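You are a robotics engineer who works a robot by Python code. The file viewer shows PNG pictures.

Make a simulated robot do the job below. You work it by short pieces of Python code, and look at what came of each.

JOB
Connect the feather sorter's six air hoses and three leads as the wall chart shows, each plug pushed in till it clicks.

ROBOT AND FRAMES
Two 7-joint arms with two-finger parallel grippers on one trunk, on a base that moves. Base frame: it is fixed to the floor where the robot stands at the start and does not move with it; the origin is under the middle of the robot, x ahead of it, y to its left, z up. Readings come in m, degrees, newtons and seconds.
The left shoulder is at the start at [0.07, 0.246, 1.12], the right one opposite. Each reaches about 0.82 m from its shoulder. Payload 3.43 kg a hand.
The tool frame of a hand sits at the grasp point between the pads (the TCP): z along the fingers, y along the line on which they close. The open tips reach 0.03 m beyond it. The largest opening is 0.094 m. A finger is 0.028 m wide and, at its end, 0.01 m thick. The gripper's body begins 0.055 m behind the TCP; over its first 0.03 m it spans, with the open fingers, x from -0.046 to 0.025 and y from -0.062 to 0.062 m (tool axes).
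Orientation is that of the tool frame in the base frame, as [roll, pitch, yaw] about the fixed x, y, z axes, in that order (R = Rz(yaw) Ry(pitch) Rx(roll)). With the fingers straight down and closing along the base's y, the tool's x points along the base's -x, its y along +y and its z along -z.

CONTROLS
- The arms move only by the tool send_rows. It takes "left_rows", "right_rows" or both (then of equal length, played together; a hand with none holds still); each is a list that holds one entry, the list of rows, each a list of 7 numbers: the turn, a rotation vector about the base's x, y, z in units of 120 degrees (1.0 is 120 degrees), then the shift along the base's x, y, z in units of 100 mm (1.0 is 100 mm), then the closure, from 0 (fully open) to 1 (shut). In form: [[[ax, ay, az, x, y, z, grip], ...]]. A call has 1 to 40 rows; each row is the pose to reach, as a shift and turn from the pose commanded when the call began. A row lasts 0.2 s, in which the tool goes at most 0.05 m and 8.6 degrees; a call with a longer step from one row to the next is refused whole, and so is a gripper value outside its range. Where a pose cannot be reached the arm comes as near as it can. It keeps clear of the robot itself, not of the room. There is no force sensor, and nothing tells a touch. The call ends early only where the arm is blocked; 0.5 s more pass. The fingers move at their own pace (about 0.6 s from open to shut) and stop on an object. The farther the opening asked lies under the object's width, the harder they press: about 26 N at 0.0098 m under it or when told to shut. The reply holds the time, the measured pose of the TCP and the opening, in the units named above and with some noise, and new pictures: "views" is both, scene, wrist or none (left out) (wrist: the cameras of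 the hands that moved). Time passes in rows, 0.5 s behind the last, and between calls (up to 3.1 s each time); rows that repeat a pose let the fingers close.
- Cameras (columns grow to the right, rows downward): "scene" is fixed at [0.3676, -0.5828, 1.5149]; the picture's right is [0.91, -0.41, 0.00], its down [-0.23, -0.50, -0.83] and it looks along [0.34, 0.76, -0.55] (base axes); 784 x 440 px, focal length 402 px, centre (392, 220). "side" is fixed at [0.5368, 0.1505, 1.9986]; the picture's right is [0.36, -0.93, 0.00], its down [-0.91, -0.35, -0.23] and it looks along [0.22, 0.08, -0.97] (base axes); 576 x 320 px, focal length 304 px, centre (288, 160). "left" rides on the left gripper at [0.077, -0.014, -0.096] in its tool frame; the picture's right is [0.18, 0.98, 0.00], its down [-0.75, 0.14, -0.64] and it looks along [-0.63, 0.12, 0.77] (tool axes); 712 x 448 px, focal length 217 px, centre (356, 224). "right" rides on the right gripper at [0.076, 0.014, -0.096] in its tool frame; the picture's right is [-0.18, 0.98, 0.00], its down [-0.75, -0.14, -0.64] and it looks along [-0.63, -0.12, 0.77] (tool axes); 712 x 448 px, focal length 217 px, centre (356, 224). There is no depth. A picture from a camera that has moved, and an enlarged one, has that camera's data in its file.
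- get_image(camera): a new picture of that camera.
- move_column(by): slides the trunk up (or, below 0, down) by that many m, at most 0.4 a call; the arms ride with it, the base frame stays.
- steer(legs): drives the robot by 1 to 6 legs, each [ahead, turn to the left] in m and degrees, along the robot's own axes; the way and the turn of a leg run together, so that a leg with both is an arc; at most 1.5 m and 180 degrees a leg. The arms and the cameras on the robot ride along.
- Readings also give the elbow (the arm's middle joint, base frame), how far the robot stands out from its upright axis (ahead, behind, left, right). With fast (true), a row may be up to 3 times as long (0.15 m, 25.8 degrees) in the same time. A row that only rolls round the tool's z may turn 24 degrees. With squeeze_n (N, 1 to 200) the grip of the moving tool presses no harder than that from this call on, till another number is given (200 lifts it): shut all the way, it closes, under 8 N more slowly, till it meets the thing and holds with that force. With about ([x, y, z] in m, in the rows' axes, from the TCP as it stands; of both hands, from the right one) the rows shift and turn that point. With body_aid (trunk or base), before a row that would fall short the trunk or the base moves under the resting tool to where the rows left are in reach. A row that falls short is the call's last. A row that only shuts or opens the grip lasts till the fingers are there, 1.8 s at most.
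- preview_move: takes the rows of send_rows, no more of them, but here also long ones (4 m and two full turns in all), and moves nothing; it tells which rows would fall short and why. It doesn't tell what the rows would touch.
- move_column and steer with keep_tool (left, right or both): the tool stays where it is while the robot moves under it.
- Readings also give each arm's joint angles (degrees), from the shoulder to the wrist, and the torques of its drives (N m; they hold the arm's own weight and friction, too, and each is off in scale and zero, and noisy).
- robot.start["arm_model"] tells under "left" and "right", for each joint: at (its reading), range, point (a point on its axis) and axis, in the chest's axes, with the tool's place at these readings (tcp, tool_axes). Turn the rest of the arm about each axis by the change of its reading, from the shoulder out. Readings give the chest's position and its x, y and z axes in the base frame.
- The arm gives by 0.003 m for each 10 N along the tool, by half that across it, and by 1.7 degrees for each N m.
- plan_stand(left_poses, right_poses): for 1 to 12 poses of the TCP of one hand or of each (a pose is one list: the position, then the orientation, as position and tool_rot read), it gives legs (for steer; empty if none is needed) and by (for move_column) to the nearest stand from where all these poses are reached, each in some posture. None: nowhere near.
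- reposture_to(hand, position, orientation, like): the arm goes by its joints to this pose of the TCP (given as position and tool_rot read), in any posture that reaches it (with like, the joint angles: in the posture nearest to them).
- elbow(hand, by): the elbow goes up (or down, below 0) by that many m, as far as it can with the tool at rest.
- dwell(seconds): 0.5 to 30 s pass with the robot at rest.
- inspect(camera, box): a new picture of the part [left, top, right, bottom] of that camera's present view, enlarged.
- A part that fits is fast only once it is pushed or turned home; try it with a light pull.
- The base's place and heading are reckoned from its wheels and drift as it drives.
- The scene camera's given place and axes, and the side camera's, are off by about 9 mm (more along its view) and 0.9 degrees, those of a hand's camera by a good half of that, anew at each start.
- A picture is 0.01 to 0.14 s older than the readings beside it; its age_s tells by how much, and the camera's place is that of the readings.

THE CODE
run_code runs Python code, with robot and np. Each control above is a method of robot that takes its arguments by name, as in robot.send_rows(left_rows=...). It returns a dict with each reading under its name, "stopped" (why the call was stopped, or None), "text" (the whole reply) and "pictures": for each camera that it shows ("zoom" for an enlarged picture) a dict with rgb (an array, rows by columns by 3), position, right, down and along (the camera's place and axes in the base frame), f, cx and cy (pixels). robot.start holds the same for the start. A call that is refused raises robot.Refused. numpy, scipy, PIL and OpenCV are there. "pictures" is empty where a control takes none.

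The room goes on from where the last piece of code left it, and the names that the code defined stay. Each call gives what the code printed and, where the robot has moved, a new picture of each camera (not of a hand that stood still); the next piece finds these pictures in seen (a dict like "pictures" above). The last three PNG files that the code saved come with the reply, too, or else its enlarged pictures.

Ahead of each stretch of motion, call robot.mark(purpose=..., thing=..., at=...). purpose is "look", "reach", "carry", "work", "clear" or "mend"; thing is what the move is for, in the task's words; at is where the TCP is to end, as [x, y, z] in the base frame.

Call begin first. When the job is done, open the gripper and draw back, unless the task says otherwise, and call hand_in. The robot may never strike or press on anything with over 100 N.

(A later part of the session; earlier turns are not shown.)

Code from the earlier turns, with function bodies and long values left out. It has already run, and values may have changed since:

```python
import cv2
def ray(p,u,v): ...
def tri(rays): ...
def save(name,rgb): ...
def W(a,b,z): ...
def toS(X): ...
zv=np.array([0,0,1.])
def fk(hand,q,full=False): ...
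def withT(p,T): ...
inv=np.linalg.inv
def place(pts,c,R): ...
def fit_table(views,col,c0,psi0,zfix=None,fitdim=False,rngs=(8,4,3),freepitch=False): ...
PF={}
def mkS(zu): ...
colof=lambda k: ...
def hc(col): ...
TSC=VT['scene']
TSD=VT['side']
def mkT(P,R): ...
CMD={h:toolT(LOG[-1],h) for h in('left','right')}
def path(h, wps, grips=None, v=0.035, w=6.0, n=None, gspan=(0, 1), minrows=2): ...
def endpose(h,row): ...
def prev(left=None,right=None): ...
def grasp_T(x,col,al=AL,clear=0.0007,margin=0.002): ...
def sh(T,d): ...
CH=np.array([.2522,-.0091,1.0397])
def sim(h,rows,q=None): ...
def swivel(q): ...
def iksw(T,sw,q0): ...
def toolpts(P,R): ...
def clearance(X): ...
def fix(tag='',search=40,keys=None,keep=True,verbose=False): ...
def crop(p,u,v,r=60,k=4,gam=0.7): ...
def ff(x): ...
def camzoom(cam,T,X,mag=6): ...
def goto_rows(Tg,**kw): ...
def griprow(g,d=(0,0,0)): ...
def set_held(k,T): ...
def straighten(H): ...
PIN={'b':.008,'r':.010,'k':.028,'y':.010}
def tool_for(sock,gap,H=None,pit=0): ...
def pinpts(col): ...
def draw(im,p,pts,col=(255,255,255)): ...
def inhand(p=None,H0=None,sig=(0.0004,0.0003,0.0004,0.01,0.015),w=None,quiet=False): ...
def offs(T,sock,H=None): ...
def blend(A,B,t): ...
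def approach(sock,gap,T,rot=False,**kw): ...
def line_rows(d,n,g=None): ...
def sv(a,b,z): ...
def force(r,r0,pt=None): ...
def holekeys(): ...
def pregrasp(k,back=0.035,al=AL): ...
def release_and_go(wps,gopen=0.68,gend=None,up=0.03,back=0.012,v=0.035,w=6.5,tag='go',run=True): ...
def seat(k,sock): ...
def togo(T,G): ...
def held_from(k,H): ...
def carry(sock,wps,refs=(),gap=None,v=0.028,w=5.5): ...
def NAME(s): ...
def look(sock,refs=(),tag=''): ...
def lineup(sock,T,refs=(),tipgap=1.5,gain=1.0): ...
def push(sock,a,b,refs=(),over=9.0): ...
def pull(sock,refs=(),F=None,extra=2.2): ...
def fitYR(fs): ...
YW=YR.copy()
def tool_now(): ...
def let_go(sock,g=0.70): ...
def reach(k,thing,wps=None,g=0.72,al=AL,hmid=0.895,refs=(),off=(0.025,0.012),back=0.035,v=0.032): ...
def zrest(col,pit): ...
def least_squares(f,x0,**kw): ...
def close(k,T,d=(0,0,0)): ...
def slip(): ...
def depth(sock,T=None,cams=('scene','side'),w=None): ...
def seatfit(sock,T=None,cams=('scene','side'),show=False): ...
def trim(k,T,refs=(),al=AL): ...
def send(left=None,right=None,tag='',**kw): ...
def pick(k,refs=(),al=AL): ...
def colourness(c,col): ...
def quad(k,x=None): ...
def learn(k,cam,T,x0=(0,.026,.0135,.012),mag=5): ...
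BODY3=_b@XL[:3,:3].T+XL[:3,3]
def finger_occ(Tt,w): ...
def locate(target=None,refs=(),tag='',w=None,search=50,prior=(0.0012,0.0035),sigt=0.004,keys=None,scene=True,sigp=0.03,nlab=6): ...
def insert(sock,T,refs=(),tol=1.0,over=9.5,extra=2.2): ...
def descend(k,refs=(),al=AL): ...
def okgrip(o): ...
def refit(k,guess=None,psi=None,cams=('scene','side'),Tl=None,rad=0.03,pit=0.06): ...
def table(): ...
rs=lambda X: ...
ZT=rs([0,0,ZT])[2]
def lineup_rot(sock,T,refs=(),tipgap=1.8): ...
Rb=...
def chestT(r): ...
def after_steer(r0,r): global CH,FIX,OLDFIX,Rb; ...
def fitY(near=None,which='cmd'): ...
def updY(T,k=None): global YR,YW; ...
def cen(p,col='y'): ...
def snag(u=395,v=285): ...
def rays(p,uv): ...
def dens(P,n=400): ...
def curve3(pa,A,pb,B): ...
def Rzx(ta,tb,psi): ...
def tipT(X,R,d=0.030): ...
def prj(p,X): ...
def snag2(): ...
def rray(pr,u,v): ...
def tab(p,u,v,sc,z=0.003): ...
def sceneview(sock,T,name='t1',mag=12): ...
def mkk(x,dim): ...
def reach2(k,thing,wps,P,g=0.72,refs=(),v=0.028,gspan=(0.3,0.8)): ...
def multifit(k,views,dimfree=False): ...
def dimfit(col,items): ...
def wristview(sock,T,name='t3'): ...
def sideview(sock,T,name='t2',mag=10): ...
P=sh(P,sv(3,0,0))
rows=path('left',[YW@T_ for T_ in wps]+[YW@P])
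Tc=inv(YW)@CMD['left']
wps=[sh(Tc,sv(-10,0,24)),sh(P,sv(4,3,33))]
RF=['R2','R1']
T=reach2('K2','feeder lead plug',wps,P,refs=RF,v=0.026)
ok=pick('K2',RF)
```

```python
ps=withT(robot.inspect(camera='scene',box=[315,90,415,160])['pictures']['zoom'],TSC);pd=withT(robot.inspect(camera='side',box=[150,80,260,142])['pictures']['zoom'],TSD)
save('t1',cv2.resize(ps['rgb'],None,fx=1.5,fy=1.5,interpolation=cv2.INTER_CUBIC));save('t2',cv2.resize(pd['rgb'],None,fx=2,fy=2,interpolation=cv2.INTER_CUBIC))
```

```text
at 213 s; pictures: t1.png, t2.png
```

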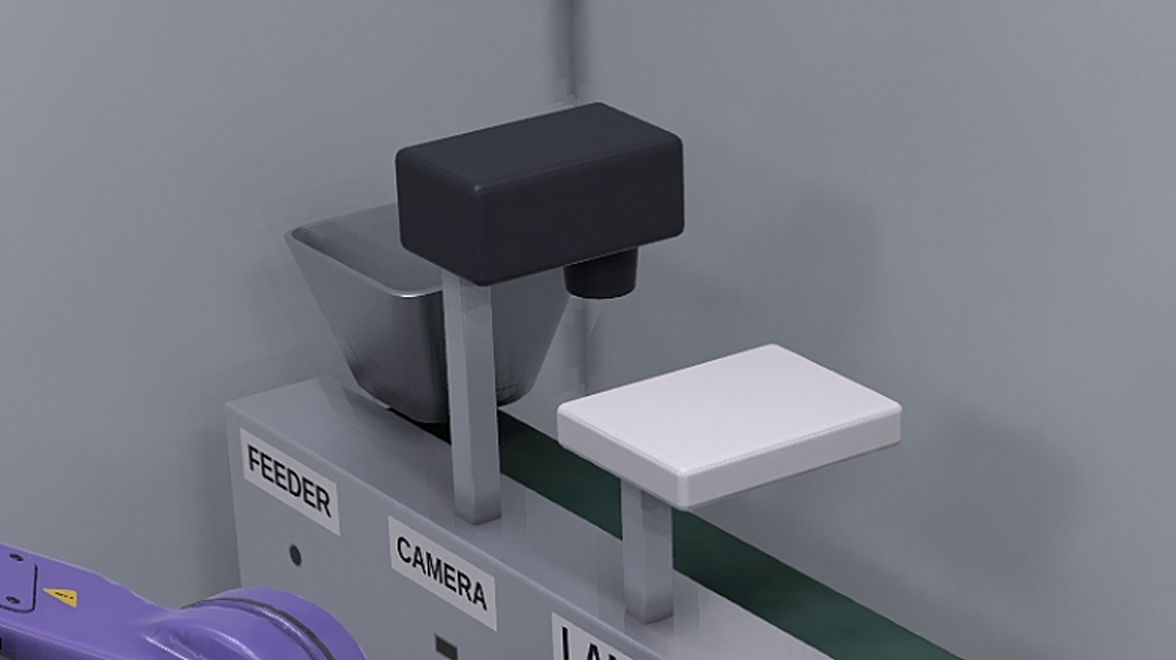

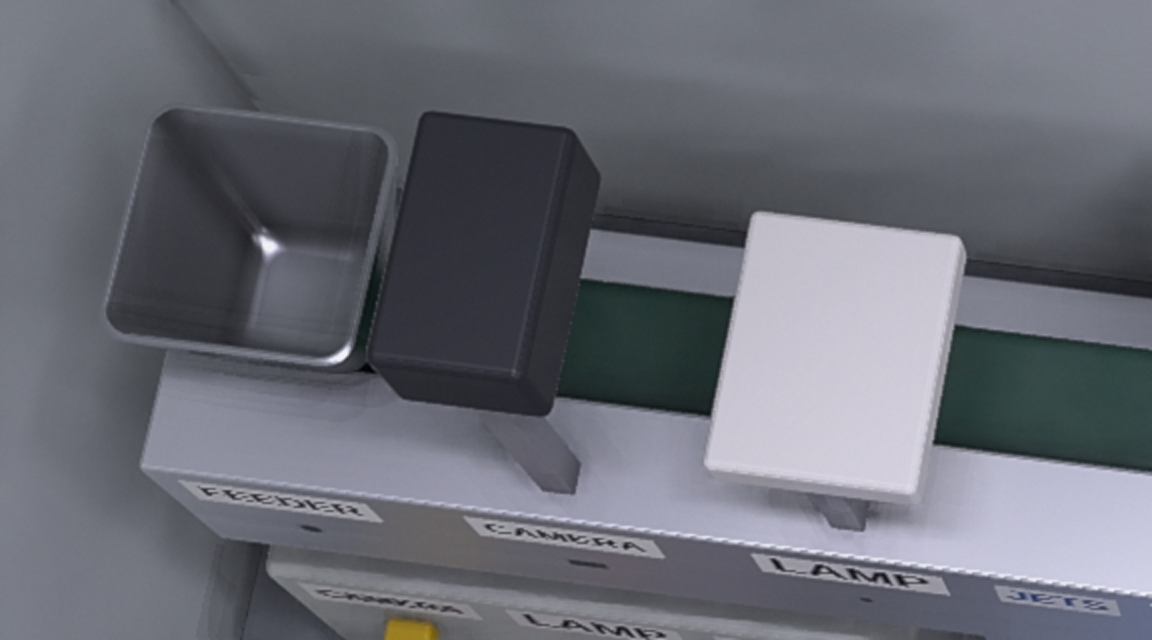

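```python
for n_,a_,b_ in(('lamp near',(682,475),(917,492)),('lamp far',(558,410),(707,465)),('cam near',(478,188),(522,375)),('cam far',(396,155),(372,358)),('hopper near',(400,296),(340,362)),('hopper far',(286,235),(108,325))):
    X,e=tri([ray(ps,a_[0]/1.5,a_[1]/1.5),ray(pd,b_[0]/2,b_[1]/2)]);print(n_,toS(X).round(3),np.round(e[0],4))
Tg=tool_for('uF',0);B3=np.array([toS((Tg@np.r_[x,1])[:3]) for x in BODY3]);print(B3.round(3))
Tc=inv(YW)@CMD['left']
wps=[sh(Tc,sv(-14,-2,30)),sh(tool_for('uF',0.056),sv(0,-165,-62)),sh(tool_for('uF',0.058),sv(0,-50,-8))]
rows=path('left',[YW@T_ for T_ in wps]+[YW@tool_for('uF',0.0475),YW@tool_for('uF',0.0335)],v=0.03)
Q=sim('left',rows);print(Q[::3].round(0))
for q_ in Q[::3]:
    P_,R_,pts,axs=fk('left',q_[:7],True);print([toS(Rb@x+CH).round(2).tolist() for x in (pts[3],pts[5],P_)])
```

```text
lamp near [0.005 0.085 1.06 ] 0.0
lamp far [0.006 0.153 1.06 ] 0.0001
cam near [0.006 0.196 1.121] 0.0004
cam far [0.006 0.243 1.12 ] 0.0
hopper near [0.026 0.279 1.056] 0.0002
hopper far [0.028 0.357 1.056] 0.0004
[[-0.102  0.288  1.028]
 [-0.107  0.332  1.028]
 [-0.103  0.339  1.037]
 [-0.1    0.345  1.044]
 [-0.089  0.279  1.05 ]
 [-0.096  0.283  1.037]]
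[[120.  49.  45.  98. -72. -56.  50.   0.]
 [129.  55.  46. 101. -63. -68.  51.   0.]
 [133.  61.  48.  95. -57. -77.  42.   0.]
 [130.  62.  51.  79. -50. -82.  27.   0.]]
[[-0.41, 0.26, 1.12], [-0.13, 0.12, 1.0], [-0.06, 0.12, 0.82]]
[[-0.45, 0.27, 1.14], [-0.14, 0.14, 1.08], [-0.07, 0.14, 0.9]]
[[-0.48, 0.29, 1.14], [-0.15, 0.21, 1.12], [-0.08, 0.21, 0.95]]
[[-0.48, 0.29, 1.13], [-0.14, 0.3, 1.15], [-0.07, 0.3, 0.97]]
at 213 s; pictures: none, as the robot has not moved
```

```python
RF=['R1','Y2']
T=carry('uF',wps,refs=RF,gap=PIN['k']+0.004,v=0.03)
sceneview('uF',T);sideview('uF',T)
save('t3',camzoom('scene',TSC,W(-0.14,0.16,0.83),3.5)['rgb'])
```

```text
every row is in reach
>> to uF t 215.8 stopped None err [ 0.1 -2.8 -0.7] [ 0.2  0.2 -0.1] w 0.0125 q [129, 58, 49, 72, -46, -81, 22] elbow b 0.28
locate pre uF ['uC', 'uL'] labels {'uC': 0.1, 'lC': 0.1, 'uL': 0.1, 'lL': 0.1, 'lF': 0.1} {'R1': (140, 1.7), 'Y2': (94, 0.6)} vs reading [-0.6  0.7  0.8] sd [0.1  0.12 0.09]
slip (along,left,up) mm [-0.16 -0.07 -0.03] pitch-down,yaw [-1.1  -0.35]
uF tip (a,b,z) [-4.45 -0.89 -0.39] front [-33.95  -0.78  -0.87] yaw -0.2 pitch up 0.92 roll 0.22
at 216 s; pictures: scene, left, side, t1.png, t2.png, t3.png
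```

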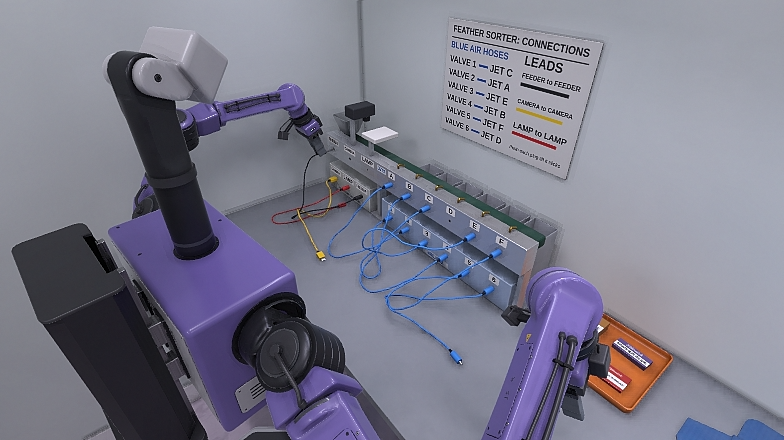

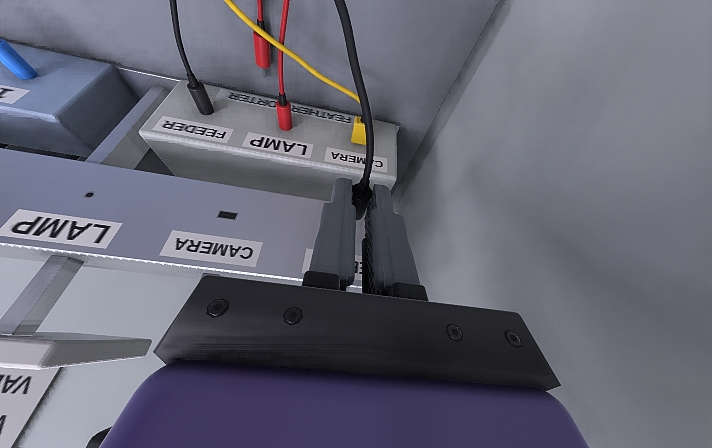

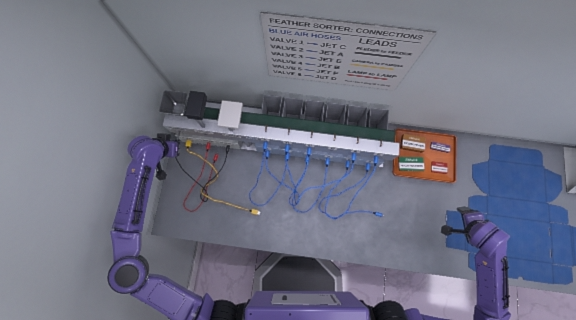

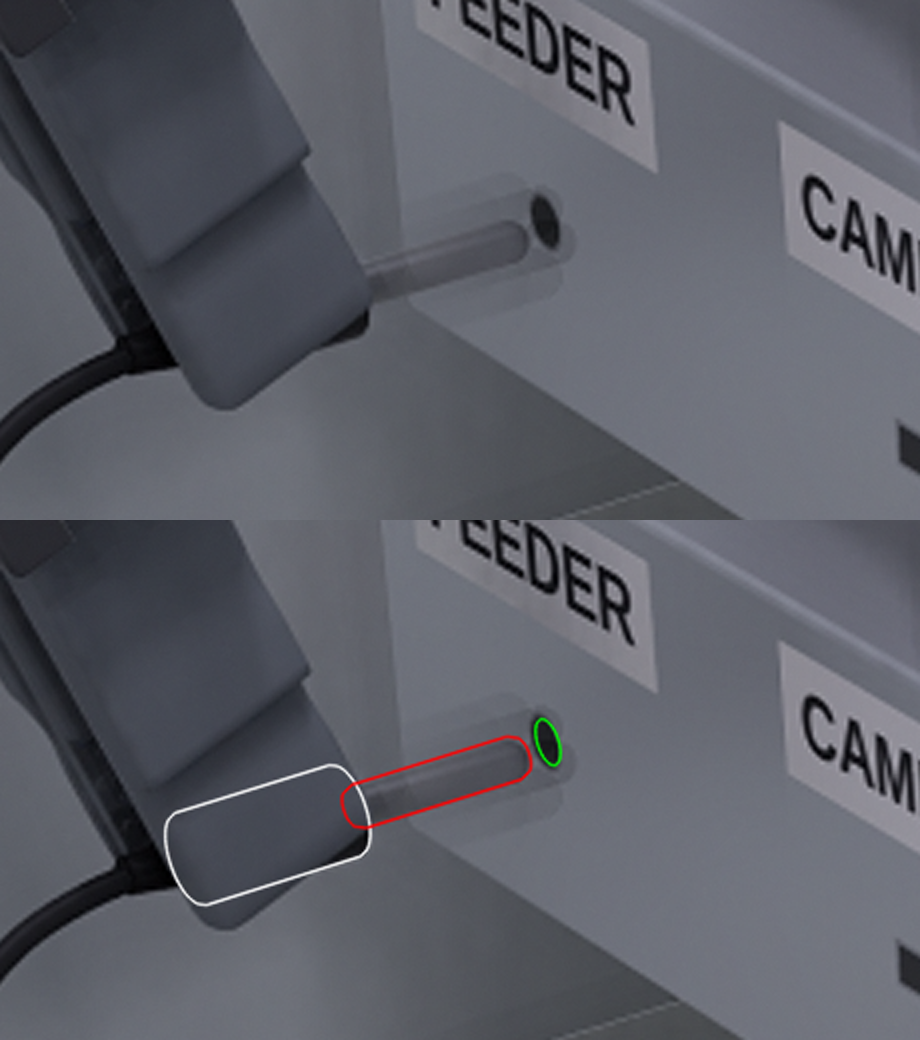

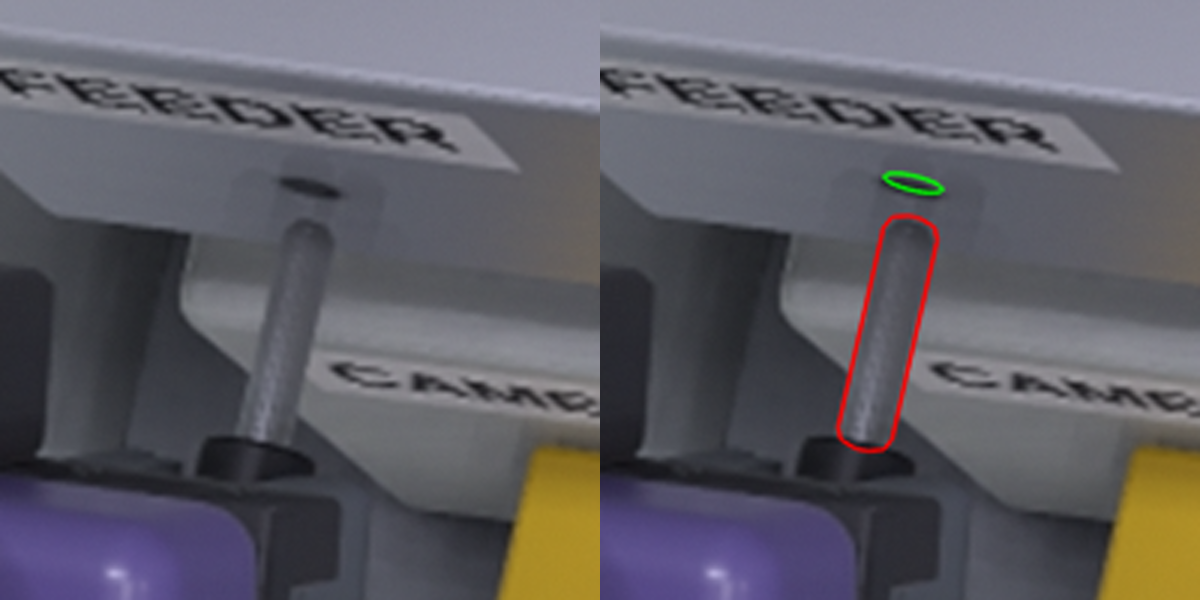

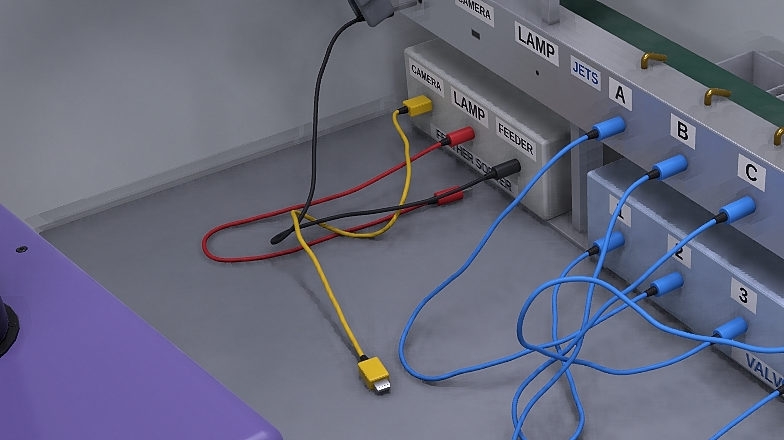

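```python
T,ok=insert('uF',T,RF,tol=1.0,over=9.5,extra=2.2);print(ok);sceneview('uF',T)
ps=camzoom('scene',TSC,W(-0.14,0.2,0.83),5);save('t3',cv2.resize(ps['rgb'],None,fx=1.7,fy=1.7,interpolation=cv2.INTER_CUBIC))
pd=camzoom('side',TSD,W(-0.14,0.2,0.83),4);save('t2',cv2.resize(pd['rgb'],None,fx=2,fy=2,interpolation=cv2.INTER_CUBIC))
```

```text
uF tip (a,b,z) [-4.45 -0.89 -0.39] front [-33.95  -0.78  -0.87] yaw -0.2 pitch up 0.92 roll 0.22
>> push t 219.2 stopped None err [-8.7 -4.   0.9] [ 0.   1.2 -0.2] w 0.0125 q [122, 48, 51, 56, -39, -83, 17] elbow b 0.25
locate pushed uF ['uC', 'uL'] labels {'uC': 0.1, 'lC': 0.1, 'lL': 0.1, 'lF': 0.1} {'R1': (141, 1.8), 'Y2': (116, 1.1)} vs reading [-0.1  0.1  0.2] sd [0.1  0.09 0.08]
uF tip (a,b,z) [29.88 -0.07 -0.06] front [0.39 0.17 0.09] yaw -0.48 pitch up -0.29 roll 0.04
slip (along,left,up) mm [-0.03 -0.24 -0.07] pitch-down,yaw [-1.83 -0.74]
uF tip (a,b,z) [30.01 -0.54  0.43] front [ 0.51 -0.09  0.21] yaw -0.87 pitch up 0.44 roll 0.04
force [19.7  4.7  2.5]
depth along the line of sight 0.81
>> light pull t 220.3 stopped None err [ 1.3 -0.6 -0.2] [ 0.3 -0.3 -0.1] w 0.0125 q [122, 52, 53, 61, -44, -81, 18] elbow b 0.26
locate pulled uF ['uC', 'uL'] labels {'uC': 0.1, 'lC': 0.1, 'lL': 0.1, 'lF': 0.1} {'R1': (141, 1.8), 'Y2': (114, 1.3)} vs reading [ 0.3 -1.1  0.3] sd [0.1  0.09 0.08]
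uF tip (a,b,z) [29.93 -0.54  0.87] front [ 0.45 -0.2  -0.15] yaw -0.66 pitch up 1.98 roll 0.22
force [-5.6  1.  -2.2]
True
at 220 s; pictures: scene, left, side, t1.png, t3.png, t2.png
```

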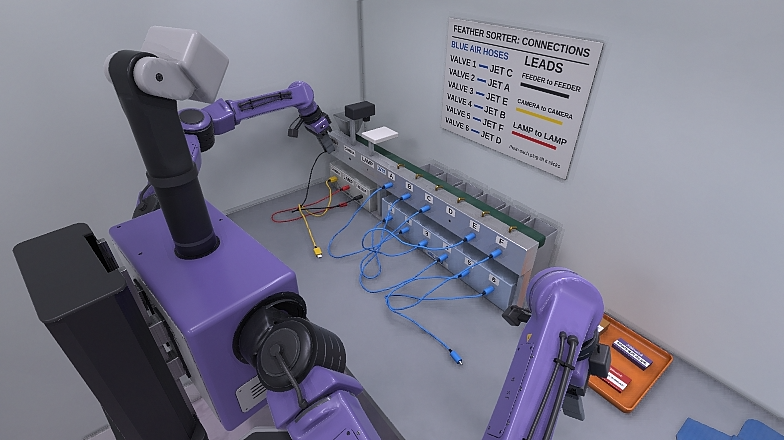

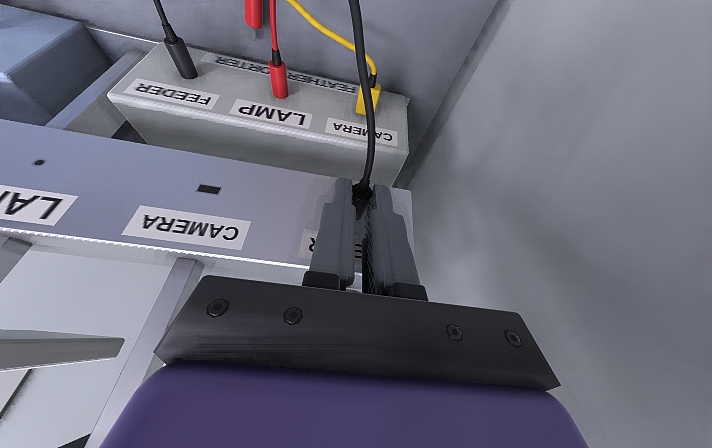

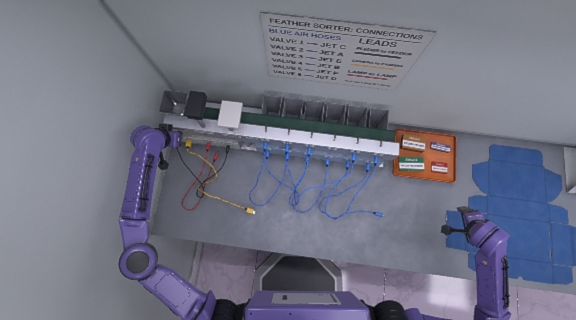

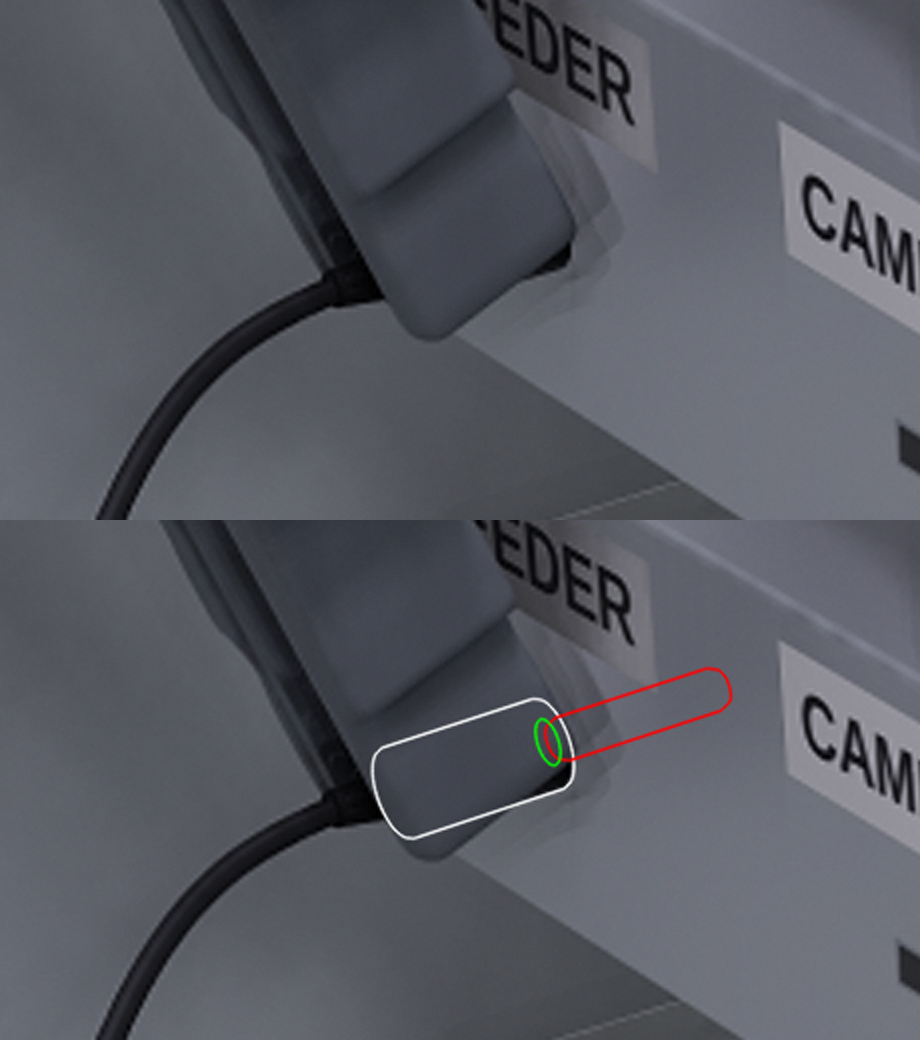

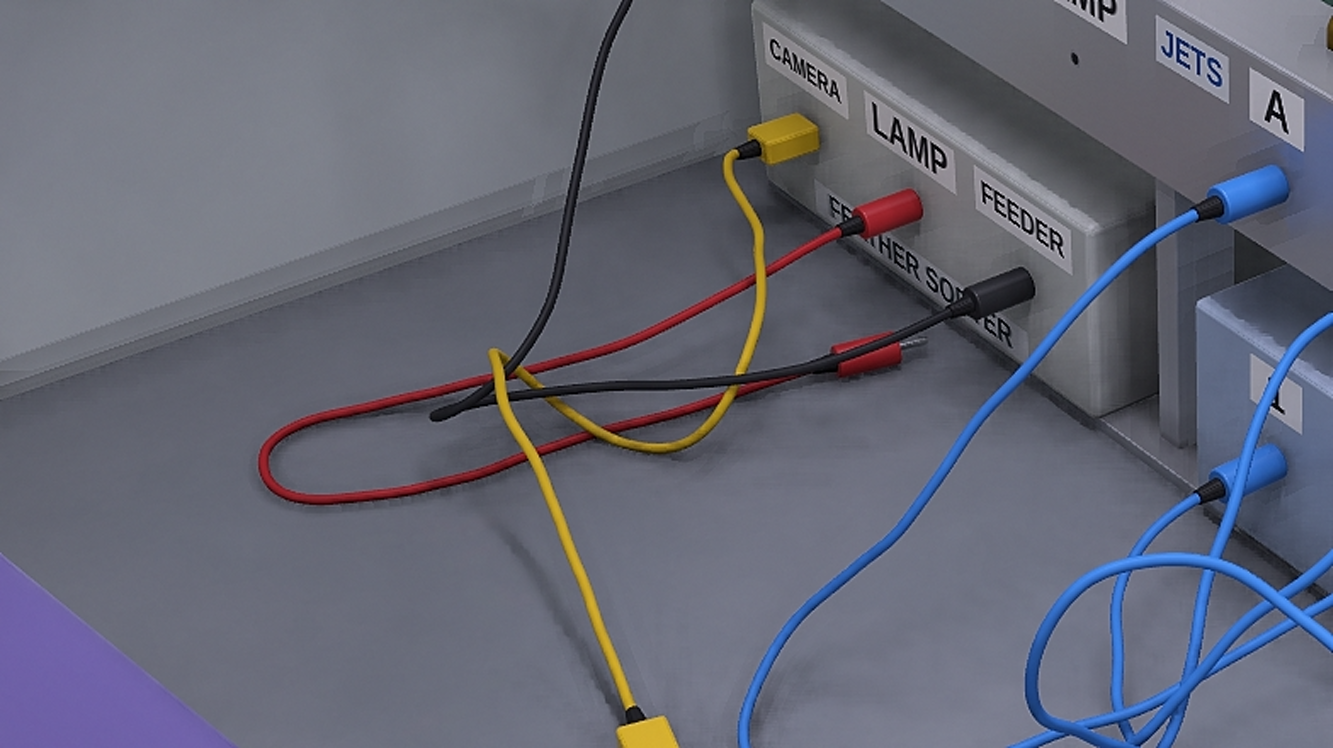

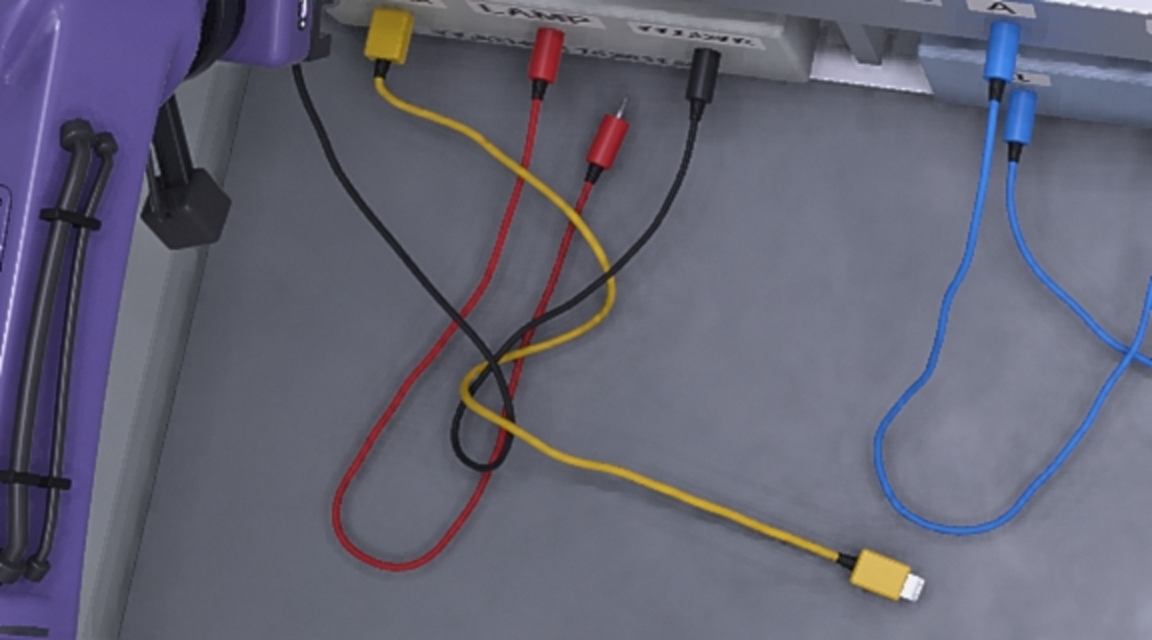

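```python
multifit('R2',[camzoom('scene',TSC,PF['R2'][:3],8),camzoom('side',TSD,PF['R2'][:3],8)])
ya=[(728,165),(745,200),(758,245),(761,290),(750,345),(735,390),(705,430)];yb=[(378,80),(400,108),(465,130),(525,175),(570,212),(600,255),(612,295),(590,325)]
print(np.array([np.r_[toS(x[:3])*1000,x[3]*1000] for x in curve3(ps,np.array(ya)/1.7,pd,np.array(yb)/2)]).round(0))
ka=[(625,5),(598,70),(578,160),(560,260),(540,330),(510,368)];kb=[(297,68),(315,125),(345,180),(400,250),(455,315),(492,358),(510,400)]
print(np.array([np.r_[toS(x[:3])*1000,x[3]*1000] for x in curve3(ps,np.array(ka)/1.7,pd,np.array(kb)/2)]).round(0))
let_go('uF',0.72)
G,_=pregrasp('R2');P=sh(G,sv(9,-5,32));Tc=inv(YW)@CMD['left']
wps=[sh(Tc,sv(-10,0,25)),sh(P,sv(-4,35,143)),sh(P,sv(0,-2,90)),sh(P,sv(2,-3,33))]
RF=['R1','K1','Y2']
T=reach2('R2','lamp lead plug',wps,P,g=0.76,refs=RF,v=0.03)
save('t3',camzoom('left',T,PF['R2'][:3],2.5)['rgb']);save('t1',camzoom('scene',TSC,PF['R2'][:3]+zv*.02,7)['rgb'])
```

```text
multifit R2 [-0.0434  0.2135  0.7939] -7.0 0.3 [(61, 0.64), (53, 0.98)]
[[ -54.  294.  850.    0.]
 [-101.  196.  893.    0.]
 [ -71.  244.  841.    0.]
 [ -43.  298.  784.    0.]
 [ -27.  342.  729.    0.]
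 [-113.  196.  813.    0.]
 [-129.  195.  801.    0.]]
[[ -85.  309.  926.    0.]
 [-108.  293.  911.    0.]
 [-133.  269.  890.    0.]
 [-158.  242.  867.    0.]
 [-177.  226.  850.    0.]
 [-191.  226.  839.    6.]]
>> open t 221.2 stopped None err [-1.6 -0.8 -1.3] [ 0.1 -0.1  0.2] w 0.0265 q [122, 52, 53, 61, -43, -81, 18] elbow b 0.26
every row is in reach
>> pre R2 t 223.9 stopped None err [-0.8  0.2 -1.8] [ 0.2  0.2 -0.1] w 0.0235 q [119, 54, 47, 86, -59, -60, 26] elbow b 0.27
locate pre R2 [] labels {'lC': 0.1, '1': 0.1} {'R2': (112, 0.9), 'K1': (82, 1.7), 'Y2': (127, 2.5)} vs reading [-0.5 -0.7  0. ] sd [0.16 0.29 0.09] plug shift [ 0.04 -0.35] -4.4 pitch up -1.3
at 224 s; pictures: scene, left, side, loc.png, t3.png, t1.png
```

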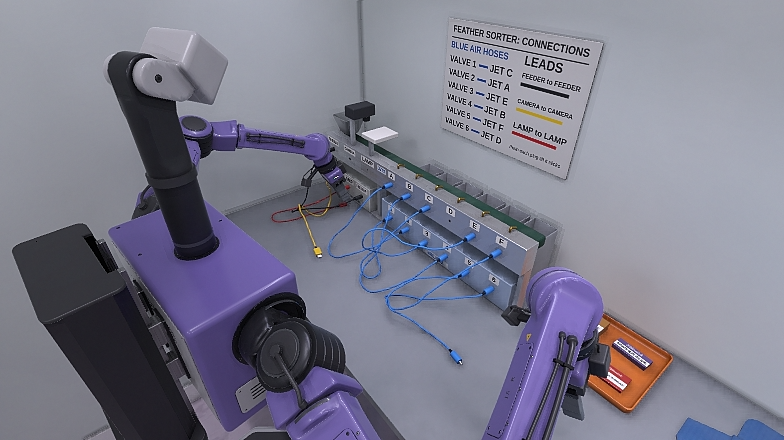

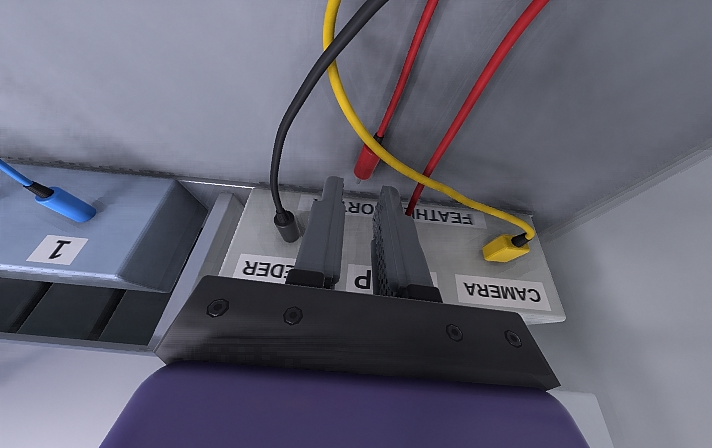

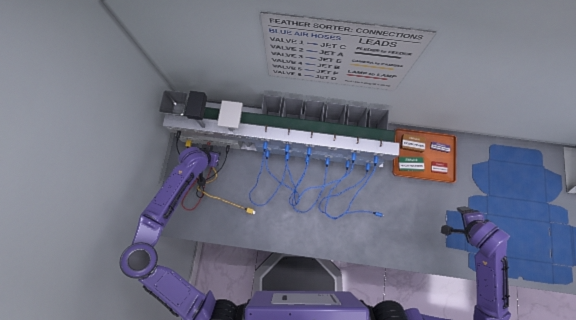

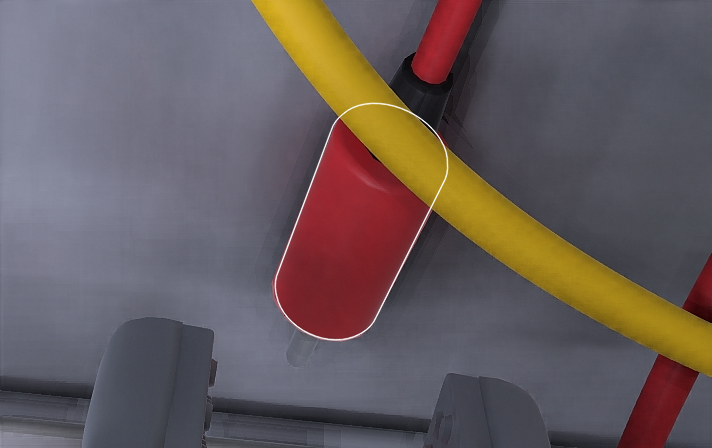

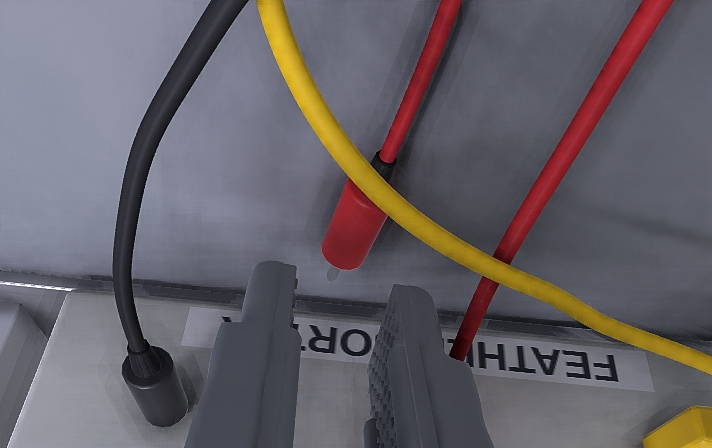

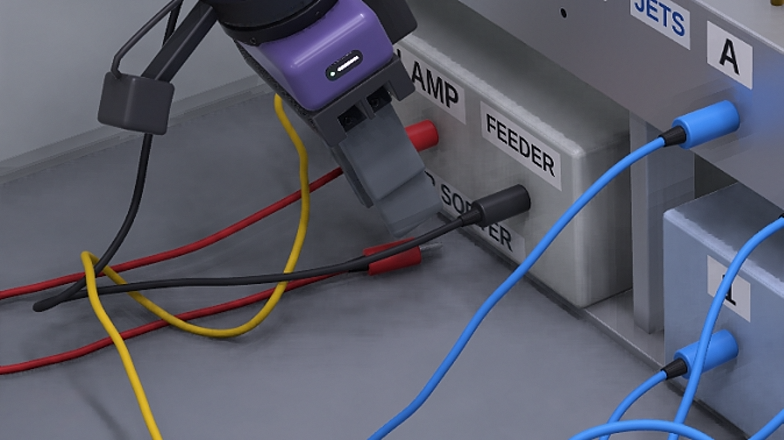

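```python
PF['R2'][4]=0;PF['R2'][2]=zrest('r',0)
T,G,o=descend('R2',RF);print(okgrip(o))
if okgrip(o): close('R2',T)
save('t1',camzoom('scene',TSC,PF['R2'][:3]+zv*.02,7)['rgb'])
```

```text
>> down R2 t 225.1 stopped None err [-2.1 -1.4  0.6] [ 0.1 -0.  -0. ] w 0.023 q [115, 56, 47, 87, -61, -56, 20] elbow b 0.28
locate at R2 [] labels {'1': 0.2} {'R2': (90, 0.4), 'Y2': (135, 1.1)} vs reading [1.  0.4 0.3] sd [0.65 0.7  0.2 ] plug shift [-0.25  0.34] -1.6 pitch up 0.8
to go fwd,left,up [ 0.87  0.6  -0.43] yaw -1.6
True
>> close R2 t 225.6 stopped None err [-2.1 -1.2  0.5] [ 0.2 -0.   0. ] w 0.0122 q [115, 56, 47, 87, -61, -56, 20] elbow b 0.28
in hand: n 19 res 0.22 shift (along,left,up) mm [ 0.34 -0.08 -0.01] yaw,pitch-down [-0.09  0.23]
held R2 [-3.86 -0.08 30.64] [-0.934 -0.002  0.358] finger margin 3.86
at 226 s; pictures: scene, left, side, loc.png, inhand.png, t1.png
```

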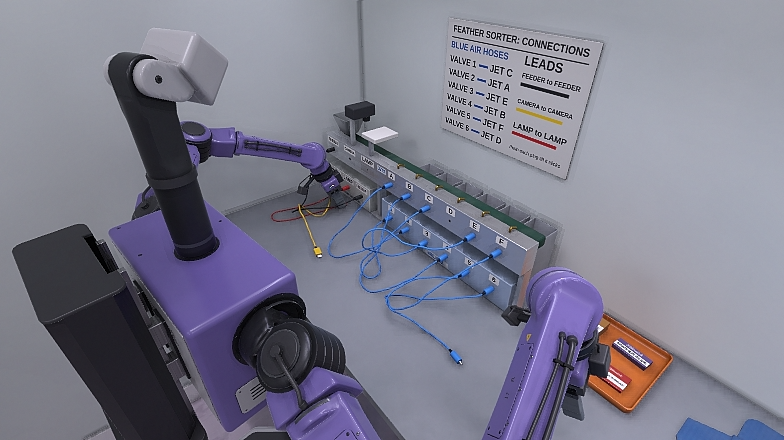

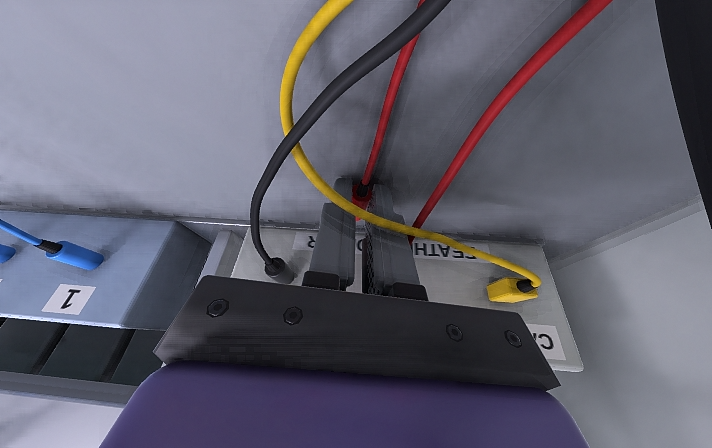

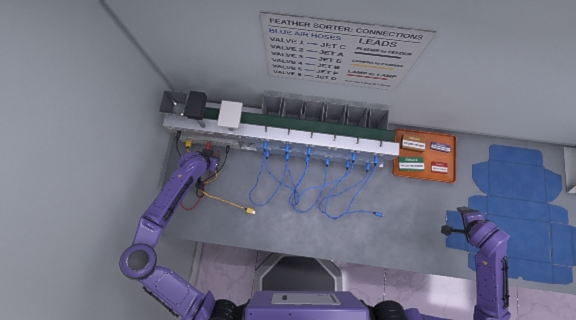

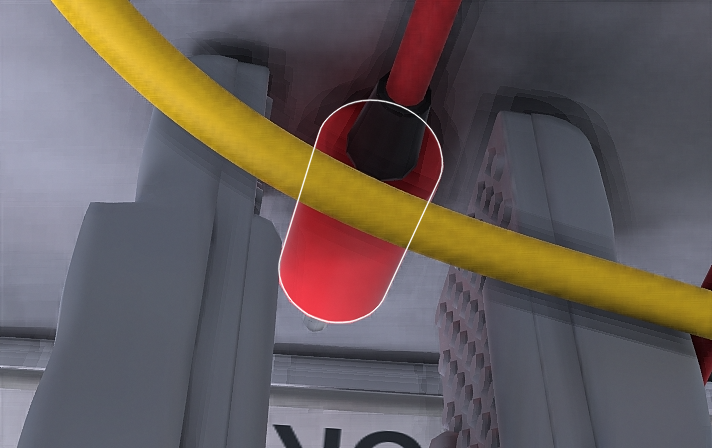

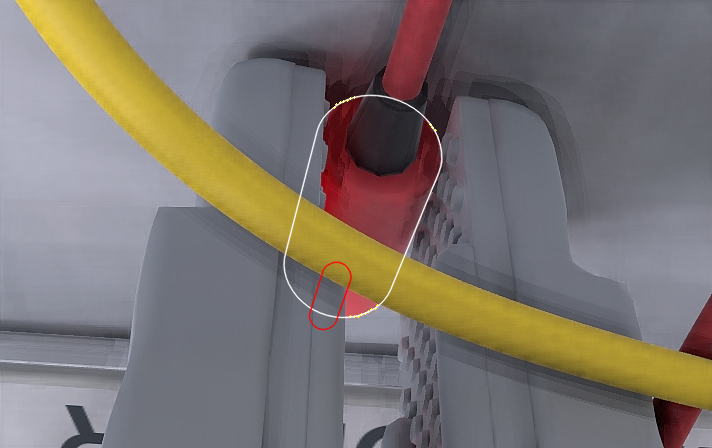

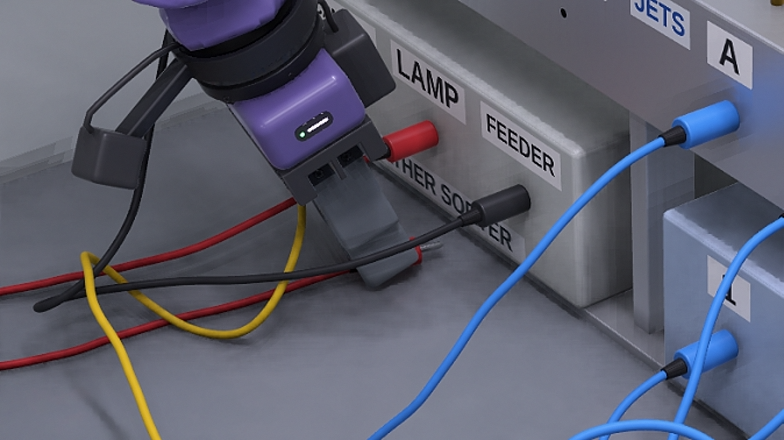

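```python
Tc=inv(YW)@CMD['left'];RF=['K2']
wps=[sh(Tc,sv(0,-4,30)),sh(Tc,sv(-2,-10,80)),sh(tool_for('uL',0.036),sv(0,25,-15))]
T=carry('uL',wps,refs=RF,gap=PIN['r']+0.004,v=0.026)
sceneview('uL',T);sideview('uL',T)
ps=camzoom('scene',TSC,W(-0.14,0.17,0.85),4);save('t3',cv2.resize(ps['rgb'],None,fx=1.7,fy=1.7,interpolation=cv2.INTER_CUBIC))
```

```text
every row is in reach
>> to uL t 228.2 stopped None err [-1.  -1.6  0.5] [ 0.  -0.1 -0.3] w 0.0121 q [132, 43, 50, 88, -49, -76, 50] elbow b 0.23
locate pre uL ['uC'] labels {'A': 0.6, 'uC': 0.2, 'B': 0.3, 'lF': 0.1, '1': 0.3, 'uF': 0.1} {'K2': (142, 2.8)} vs reading [ 0.6 -0.1 -0.4] sd [0.07 0.07 0.02]
slip (along,left,up) mm [0.09 0.05 0.05] pitch-down,yaw [0.44 0.39]
uL tip (a,b,z) [-3.43 -0.2  -0.47] front [-15.93  -0.28  -0.35] yaw 0.36 pitch up -0.54 roll -0.05
at 229 s; pictures: scene, left, side, t1.png, t2.png, t3.png
```

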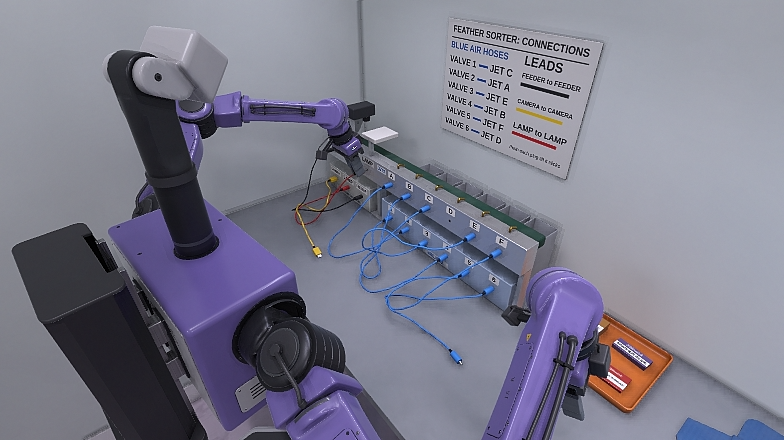

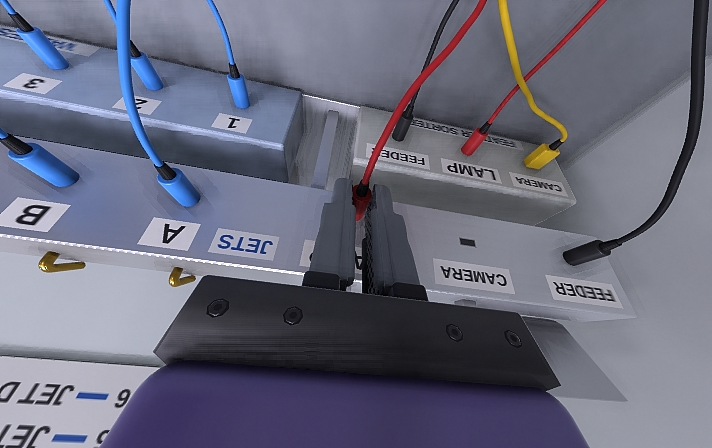

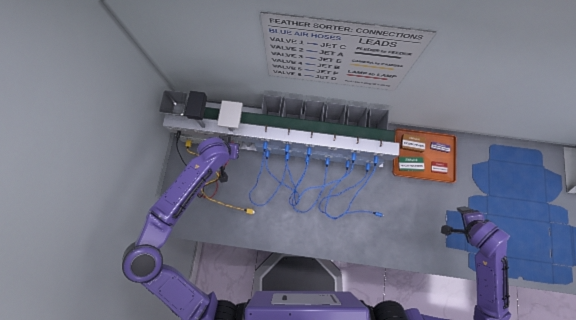

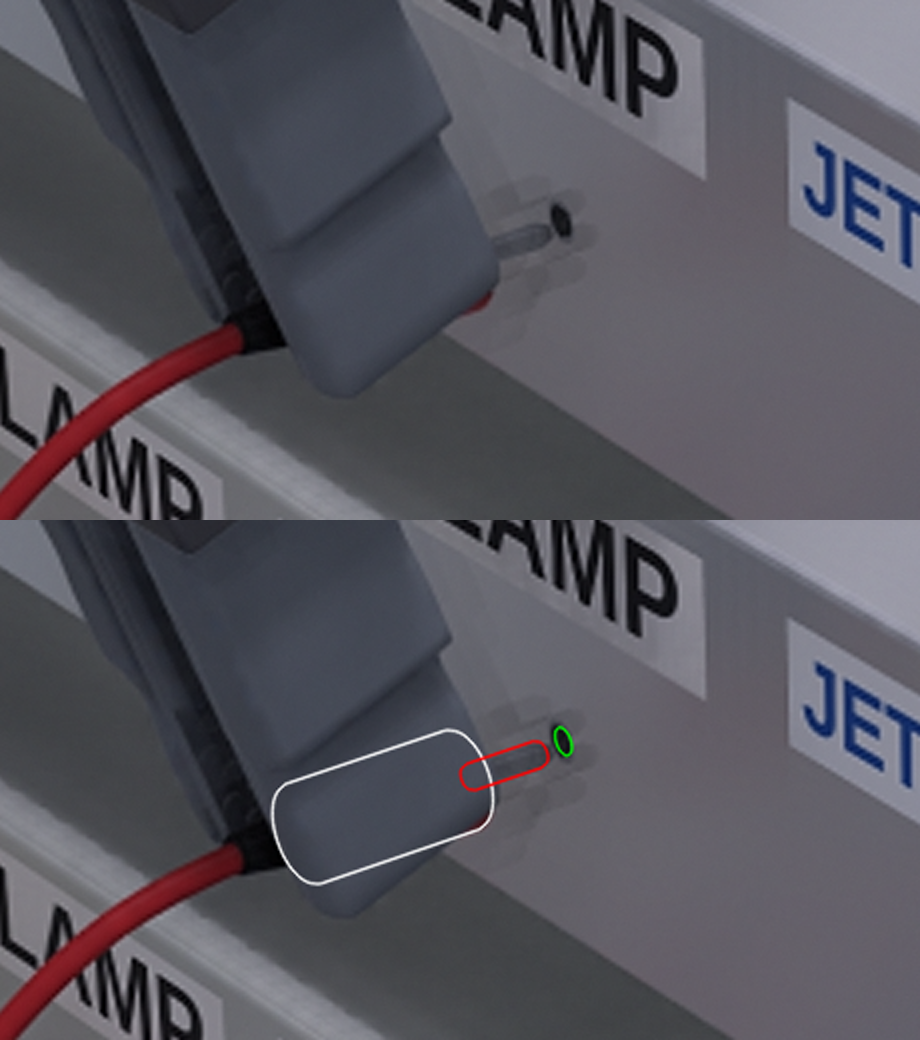

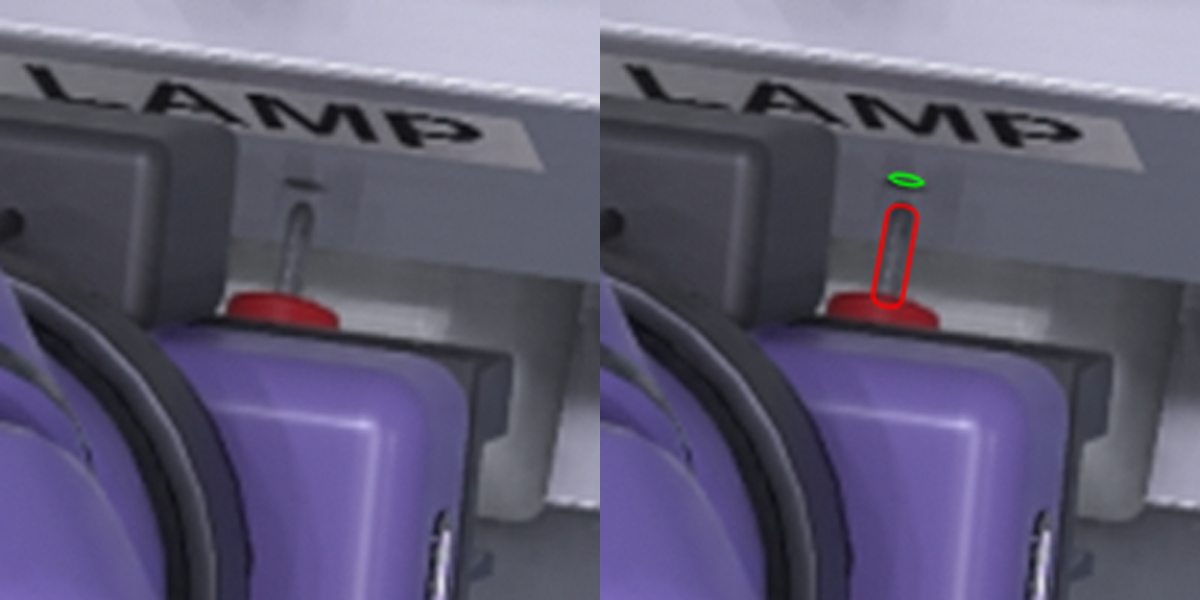

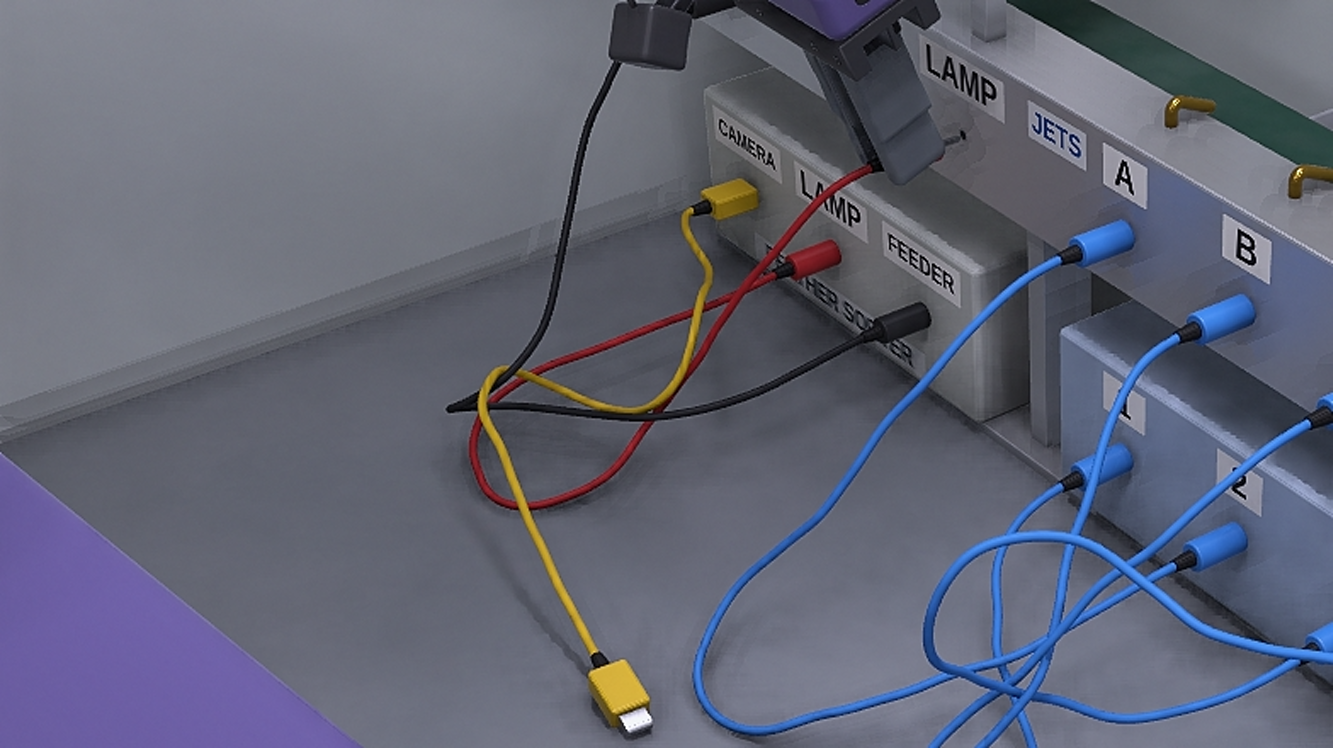

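```python
T,ok=insert('uL',T,[],tol=0.75,over=9.5,extra=2.2);print(ok);sceneview('uL',T)
refit('Y1',guess=W(-0.24,0.04,ZT+0.0055),psi=-105,rad=0.04)
pd=camzoom('side',TSD,W(-0.17,0.13,0.83),4);save('t2',cv2.resize(pd['rgb'],None,fx=2,fy=2,interpolation=cv2.INTER_CUBIC))
```

```text
uL tip (a,b,z) [-3.43 -0.2  -0.47] front [-15.93  -0.28  -0.35] yaw 0.36 pitch up -0.54 roll -0.05
>> push t 230.5 stopped None err [-9.  -3.4  1.6] [-0.2  1.  -0.4] w 0.0121 q [129, 39, 50, 82, -46, -77, 46] elbow b 0.22
locate pushed uL ['uC'] labels {'A': 0.1, 'uC': 0.1, 'lF': 0.1, '1': 0.1, 'uF': 0.1, 'lL': 0.1} {} vs reading [-0.1  0.1 -0.6] sd [0.07 0.05 0.03]
uL tip (a,b,z) [12.65  0.14 -0.06] front [0.15 0.1  0.28] yaw 0.17 pitch up -1.58 roll -0.12
slip (along,left,up) mm [0.09 0.02 0.08] pitch-down,yaw [-0.32  0.42]
uL tip (a,b,z) [12.66  0.12  0.31] front [0.16 0.07 0.49] yaw 0.19 pitch up -0.82 roll -0.12
force [16.8  0.9  3.5]
depth along the line of sight 0.85
>> light pull t 231.6 stopped None err [ 0.7  0.  -0.3] [ 0.1 -0.3 -0.4] w 0.0121 q [130, 41, 51, 84, -48, -76, 48] elbow b 0.23
locate pulled uL ['uC'] labels {'A': 0.1, 'uC': 0.1, 'lF': 0.1, '1': 0.1, 'uF': 0.1, 'lL': 0.1} {} vs reading [ 0.7 -1.   0.5] sd [0.07 0.05 0.03]
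uL tip (a,b,z) [12.66  0.12  0.4 ] front [0.16 0.08 0.31] yaw 0.18 pitch up 0.42 roll -0.12
force [-5.9  2.1  1.7]
True
refit Y1 [-0.2437  0.0405  0.7955] psi -96.3 pitch 15.6 moved mm [-211.6  533.     2.9] [(52, 1.28), (46, 0.54)]
at 232 s; pictures: scene, left, side, t1.png, refit_Y1.png, t2.png
```

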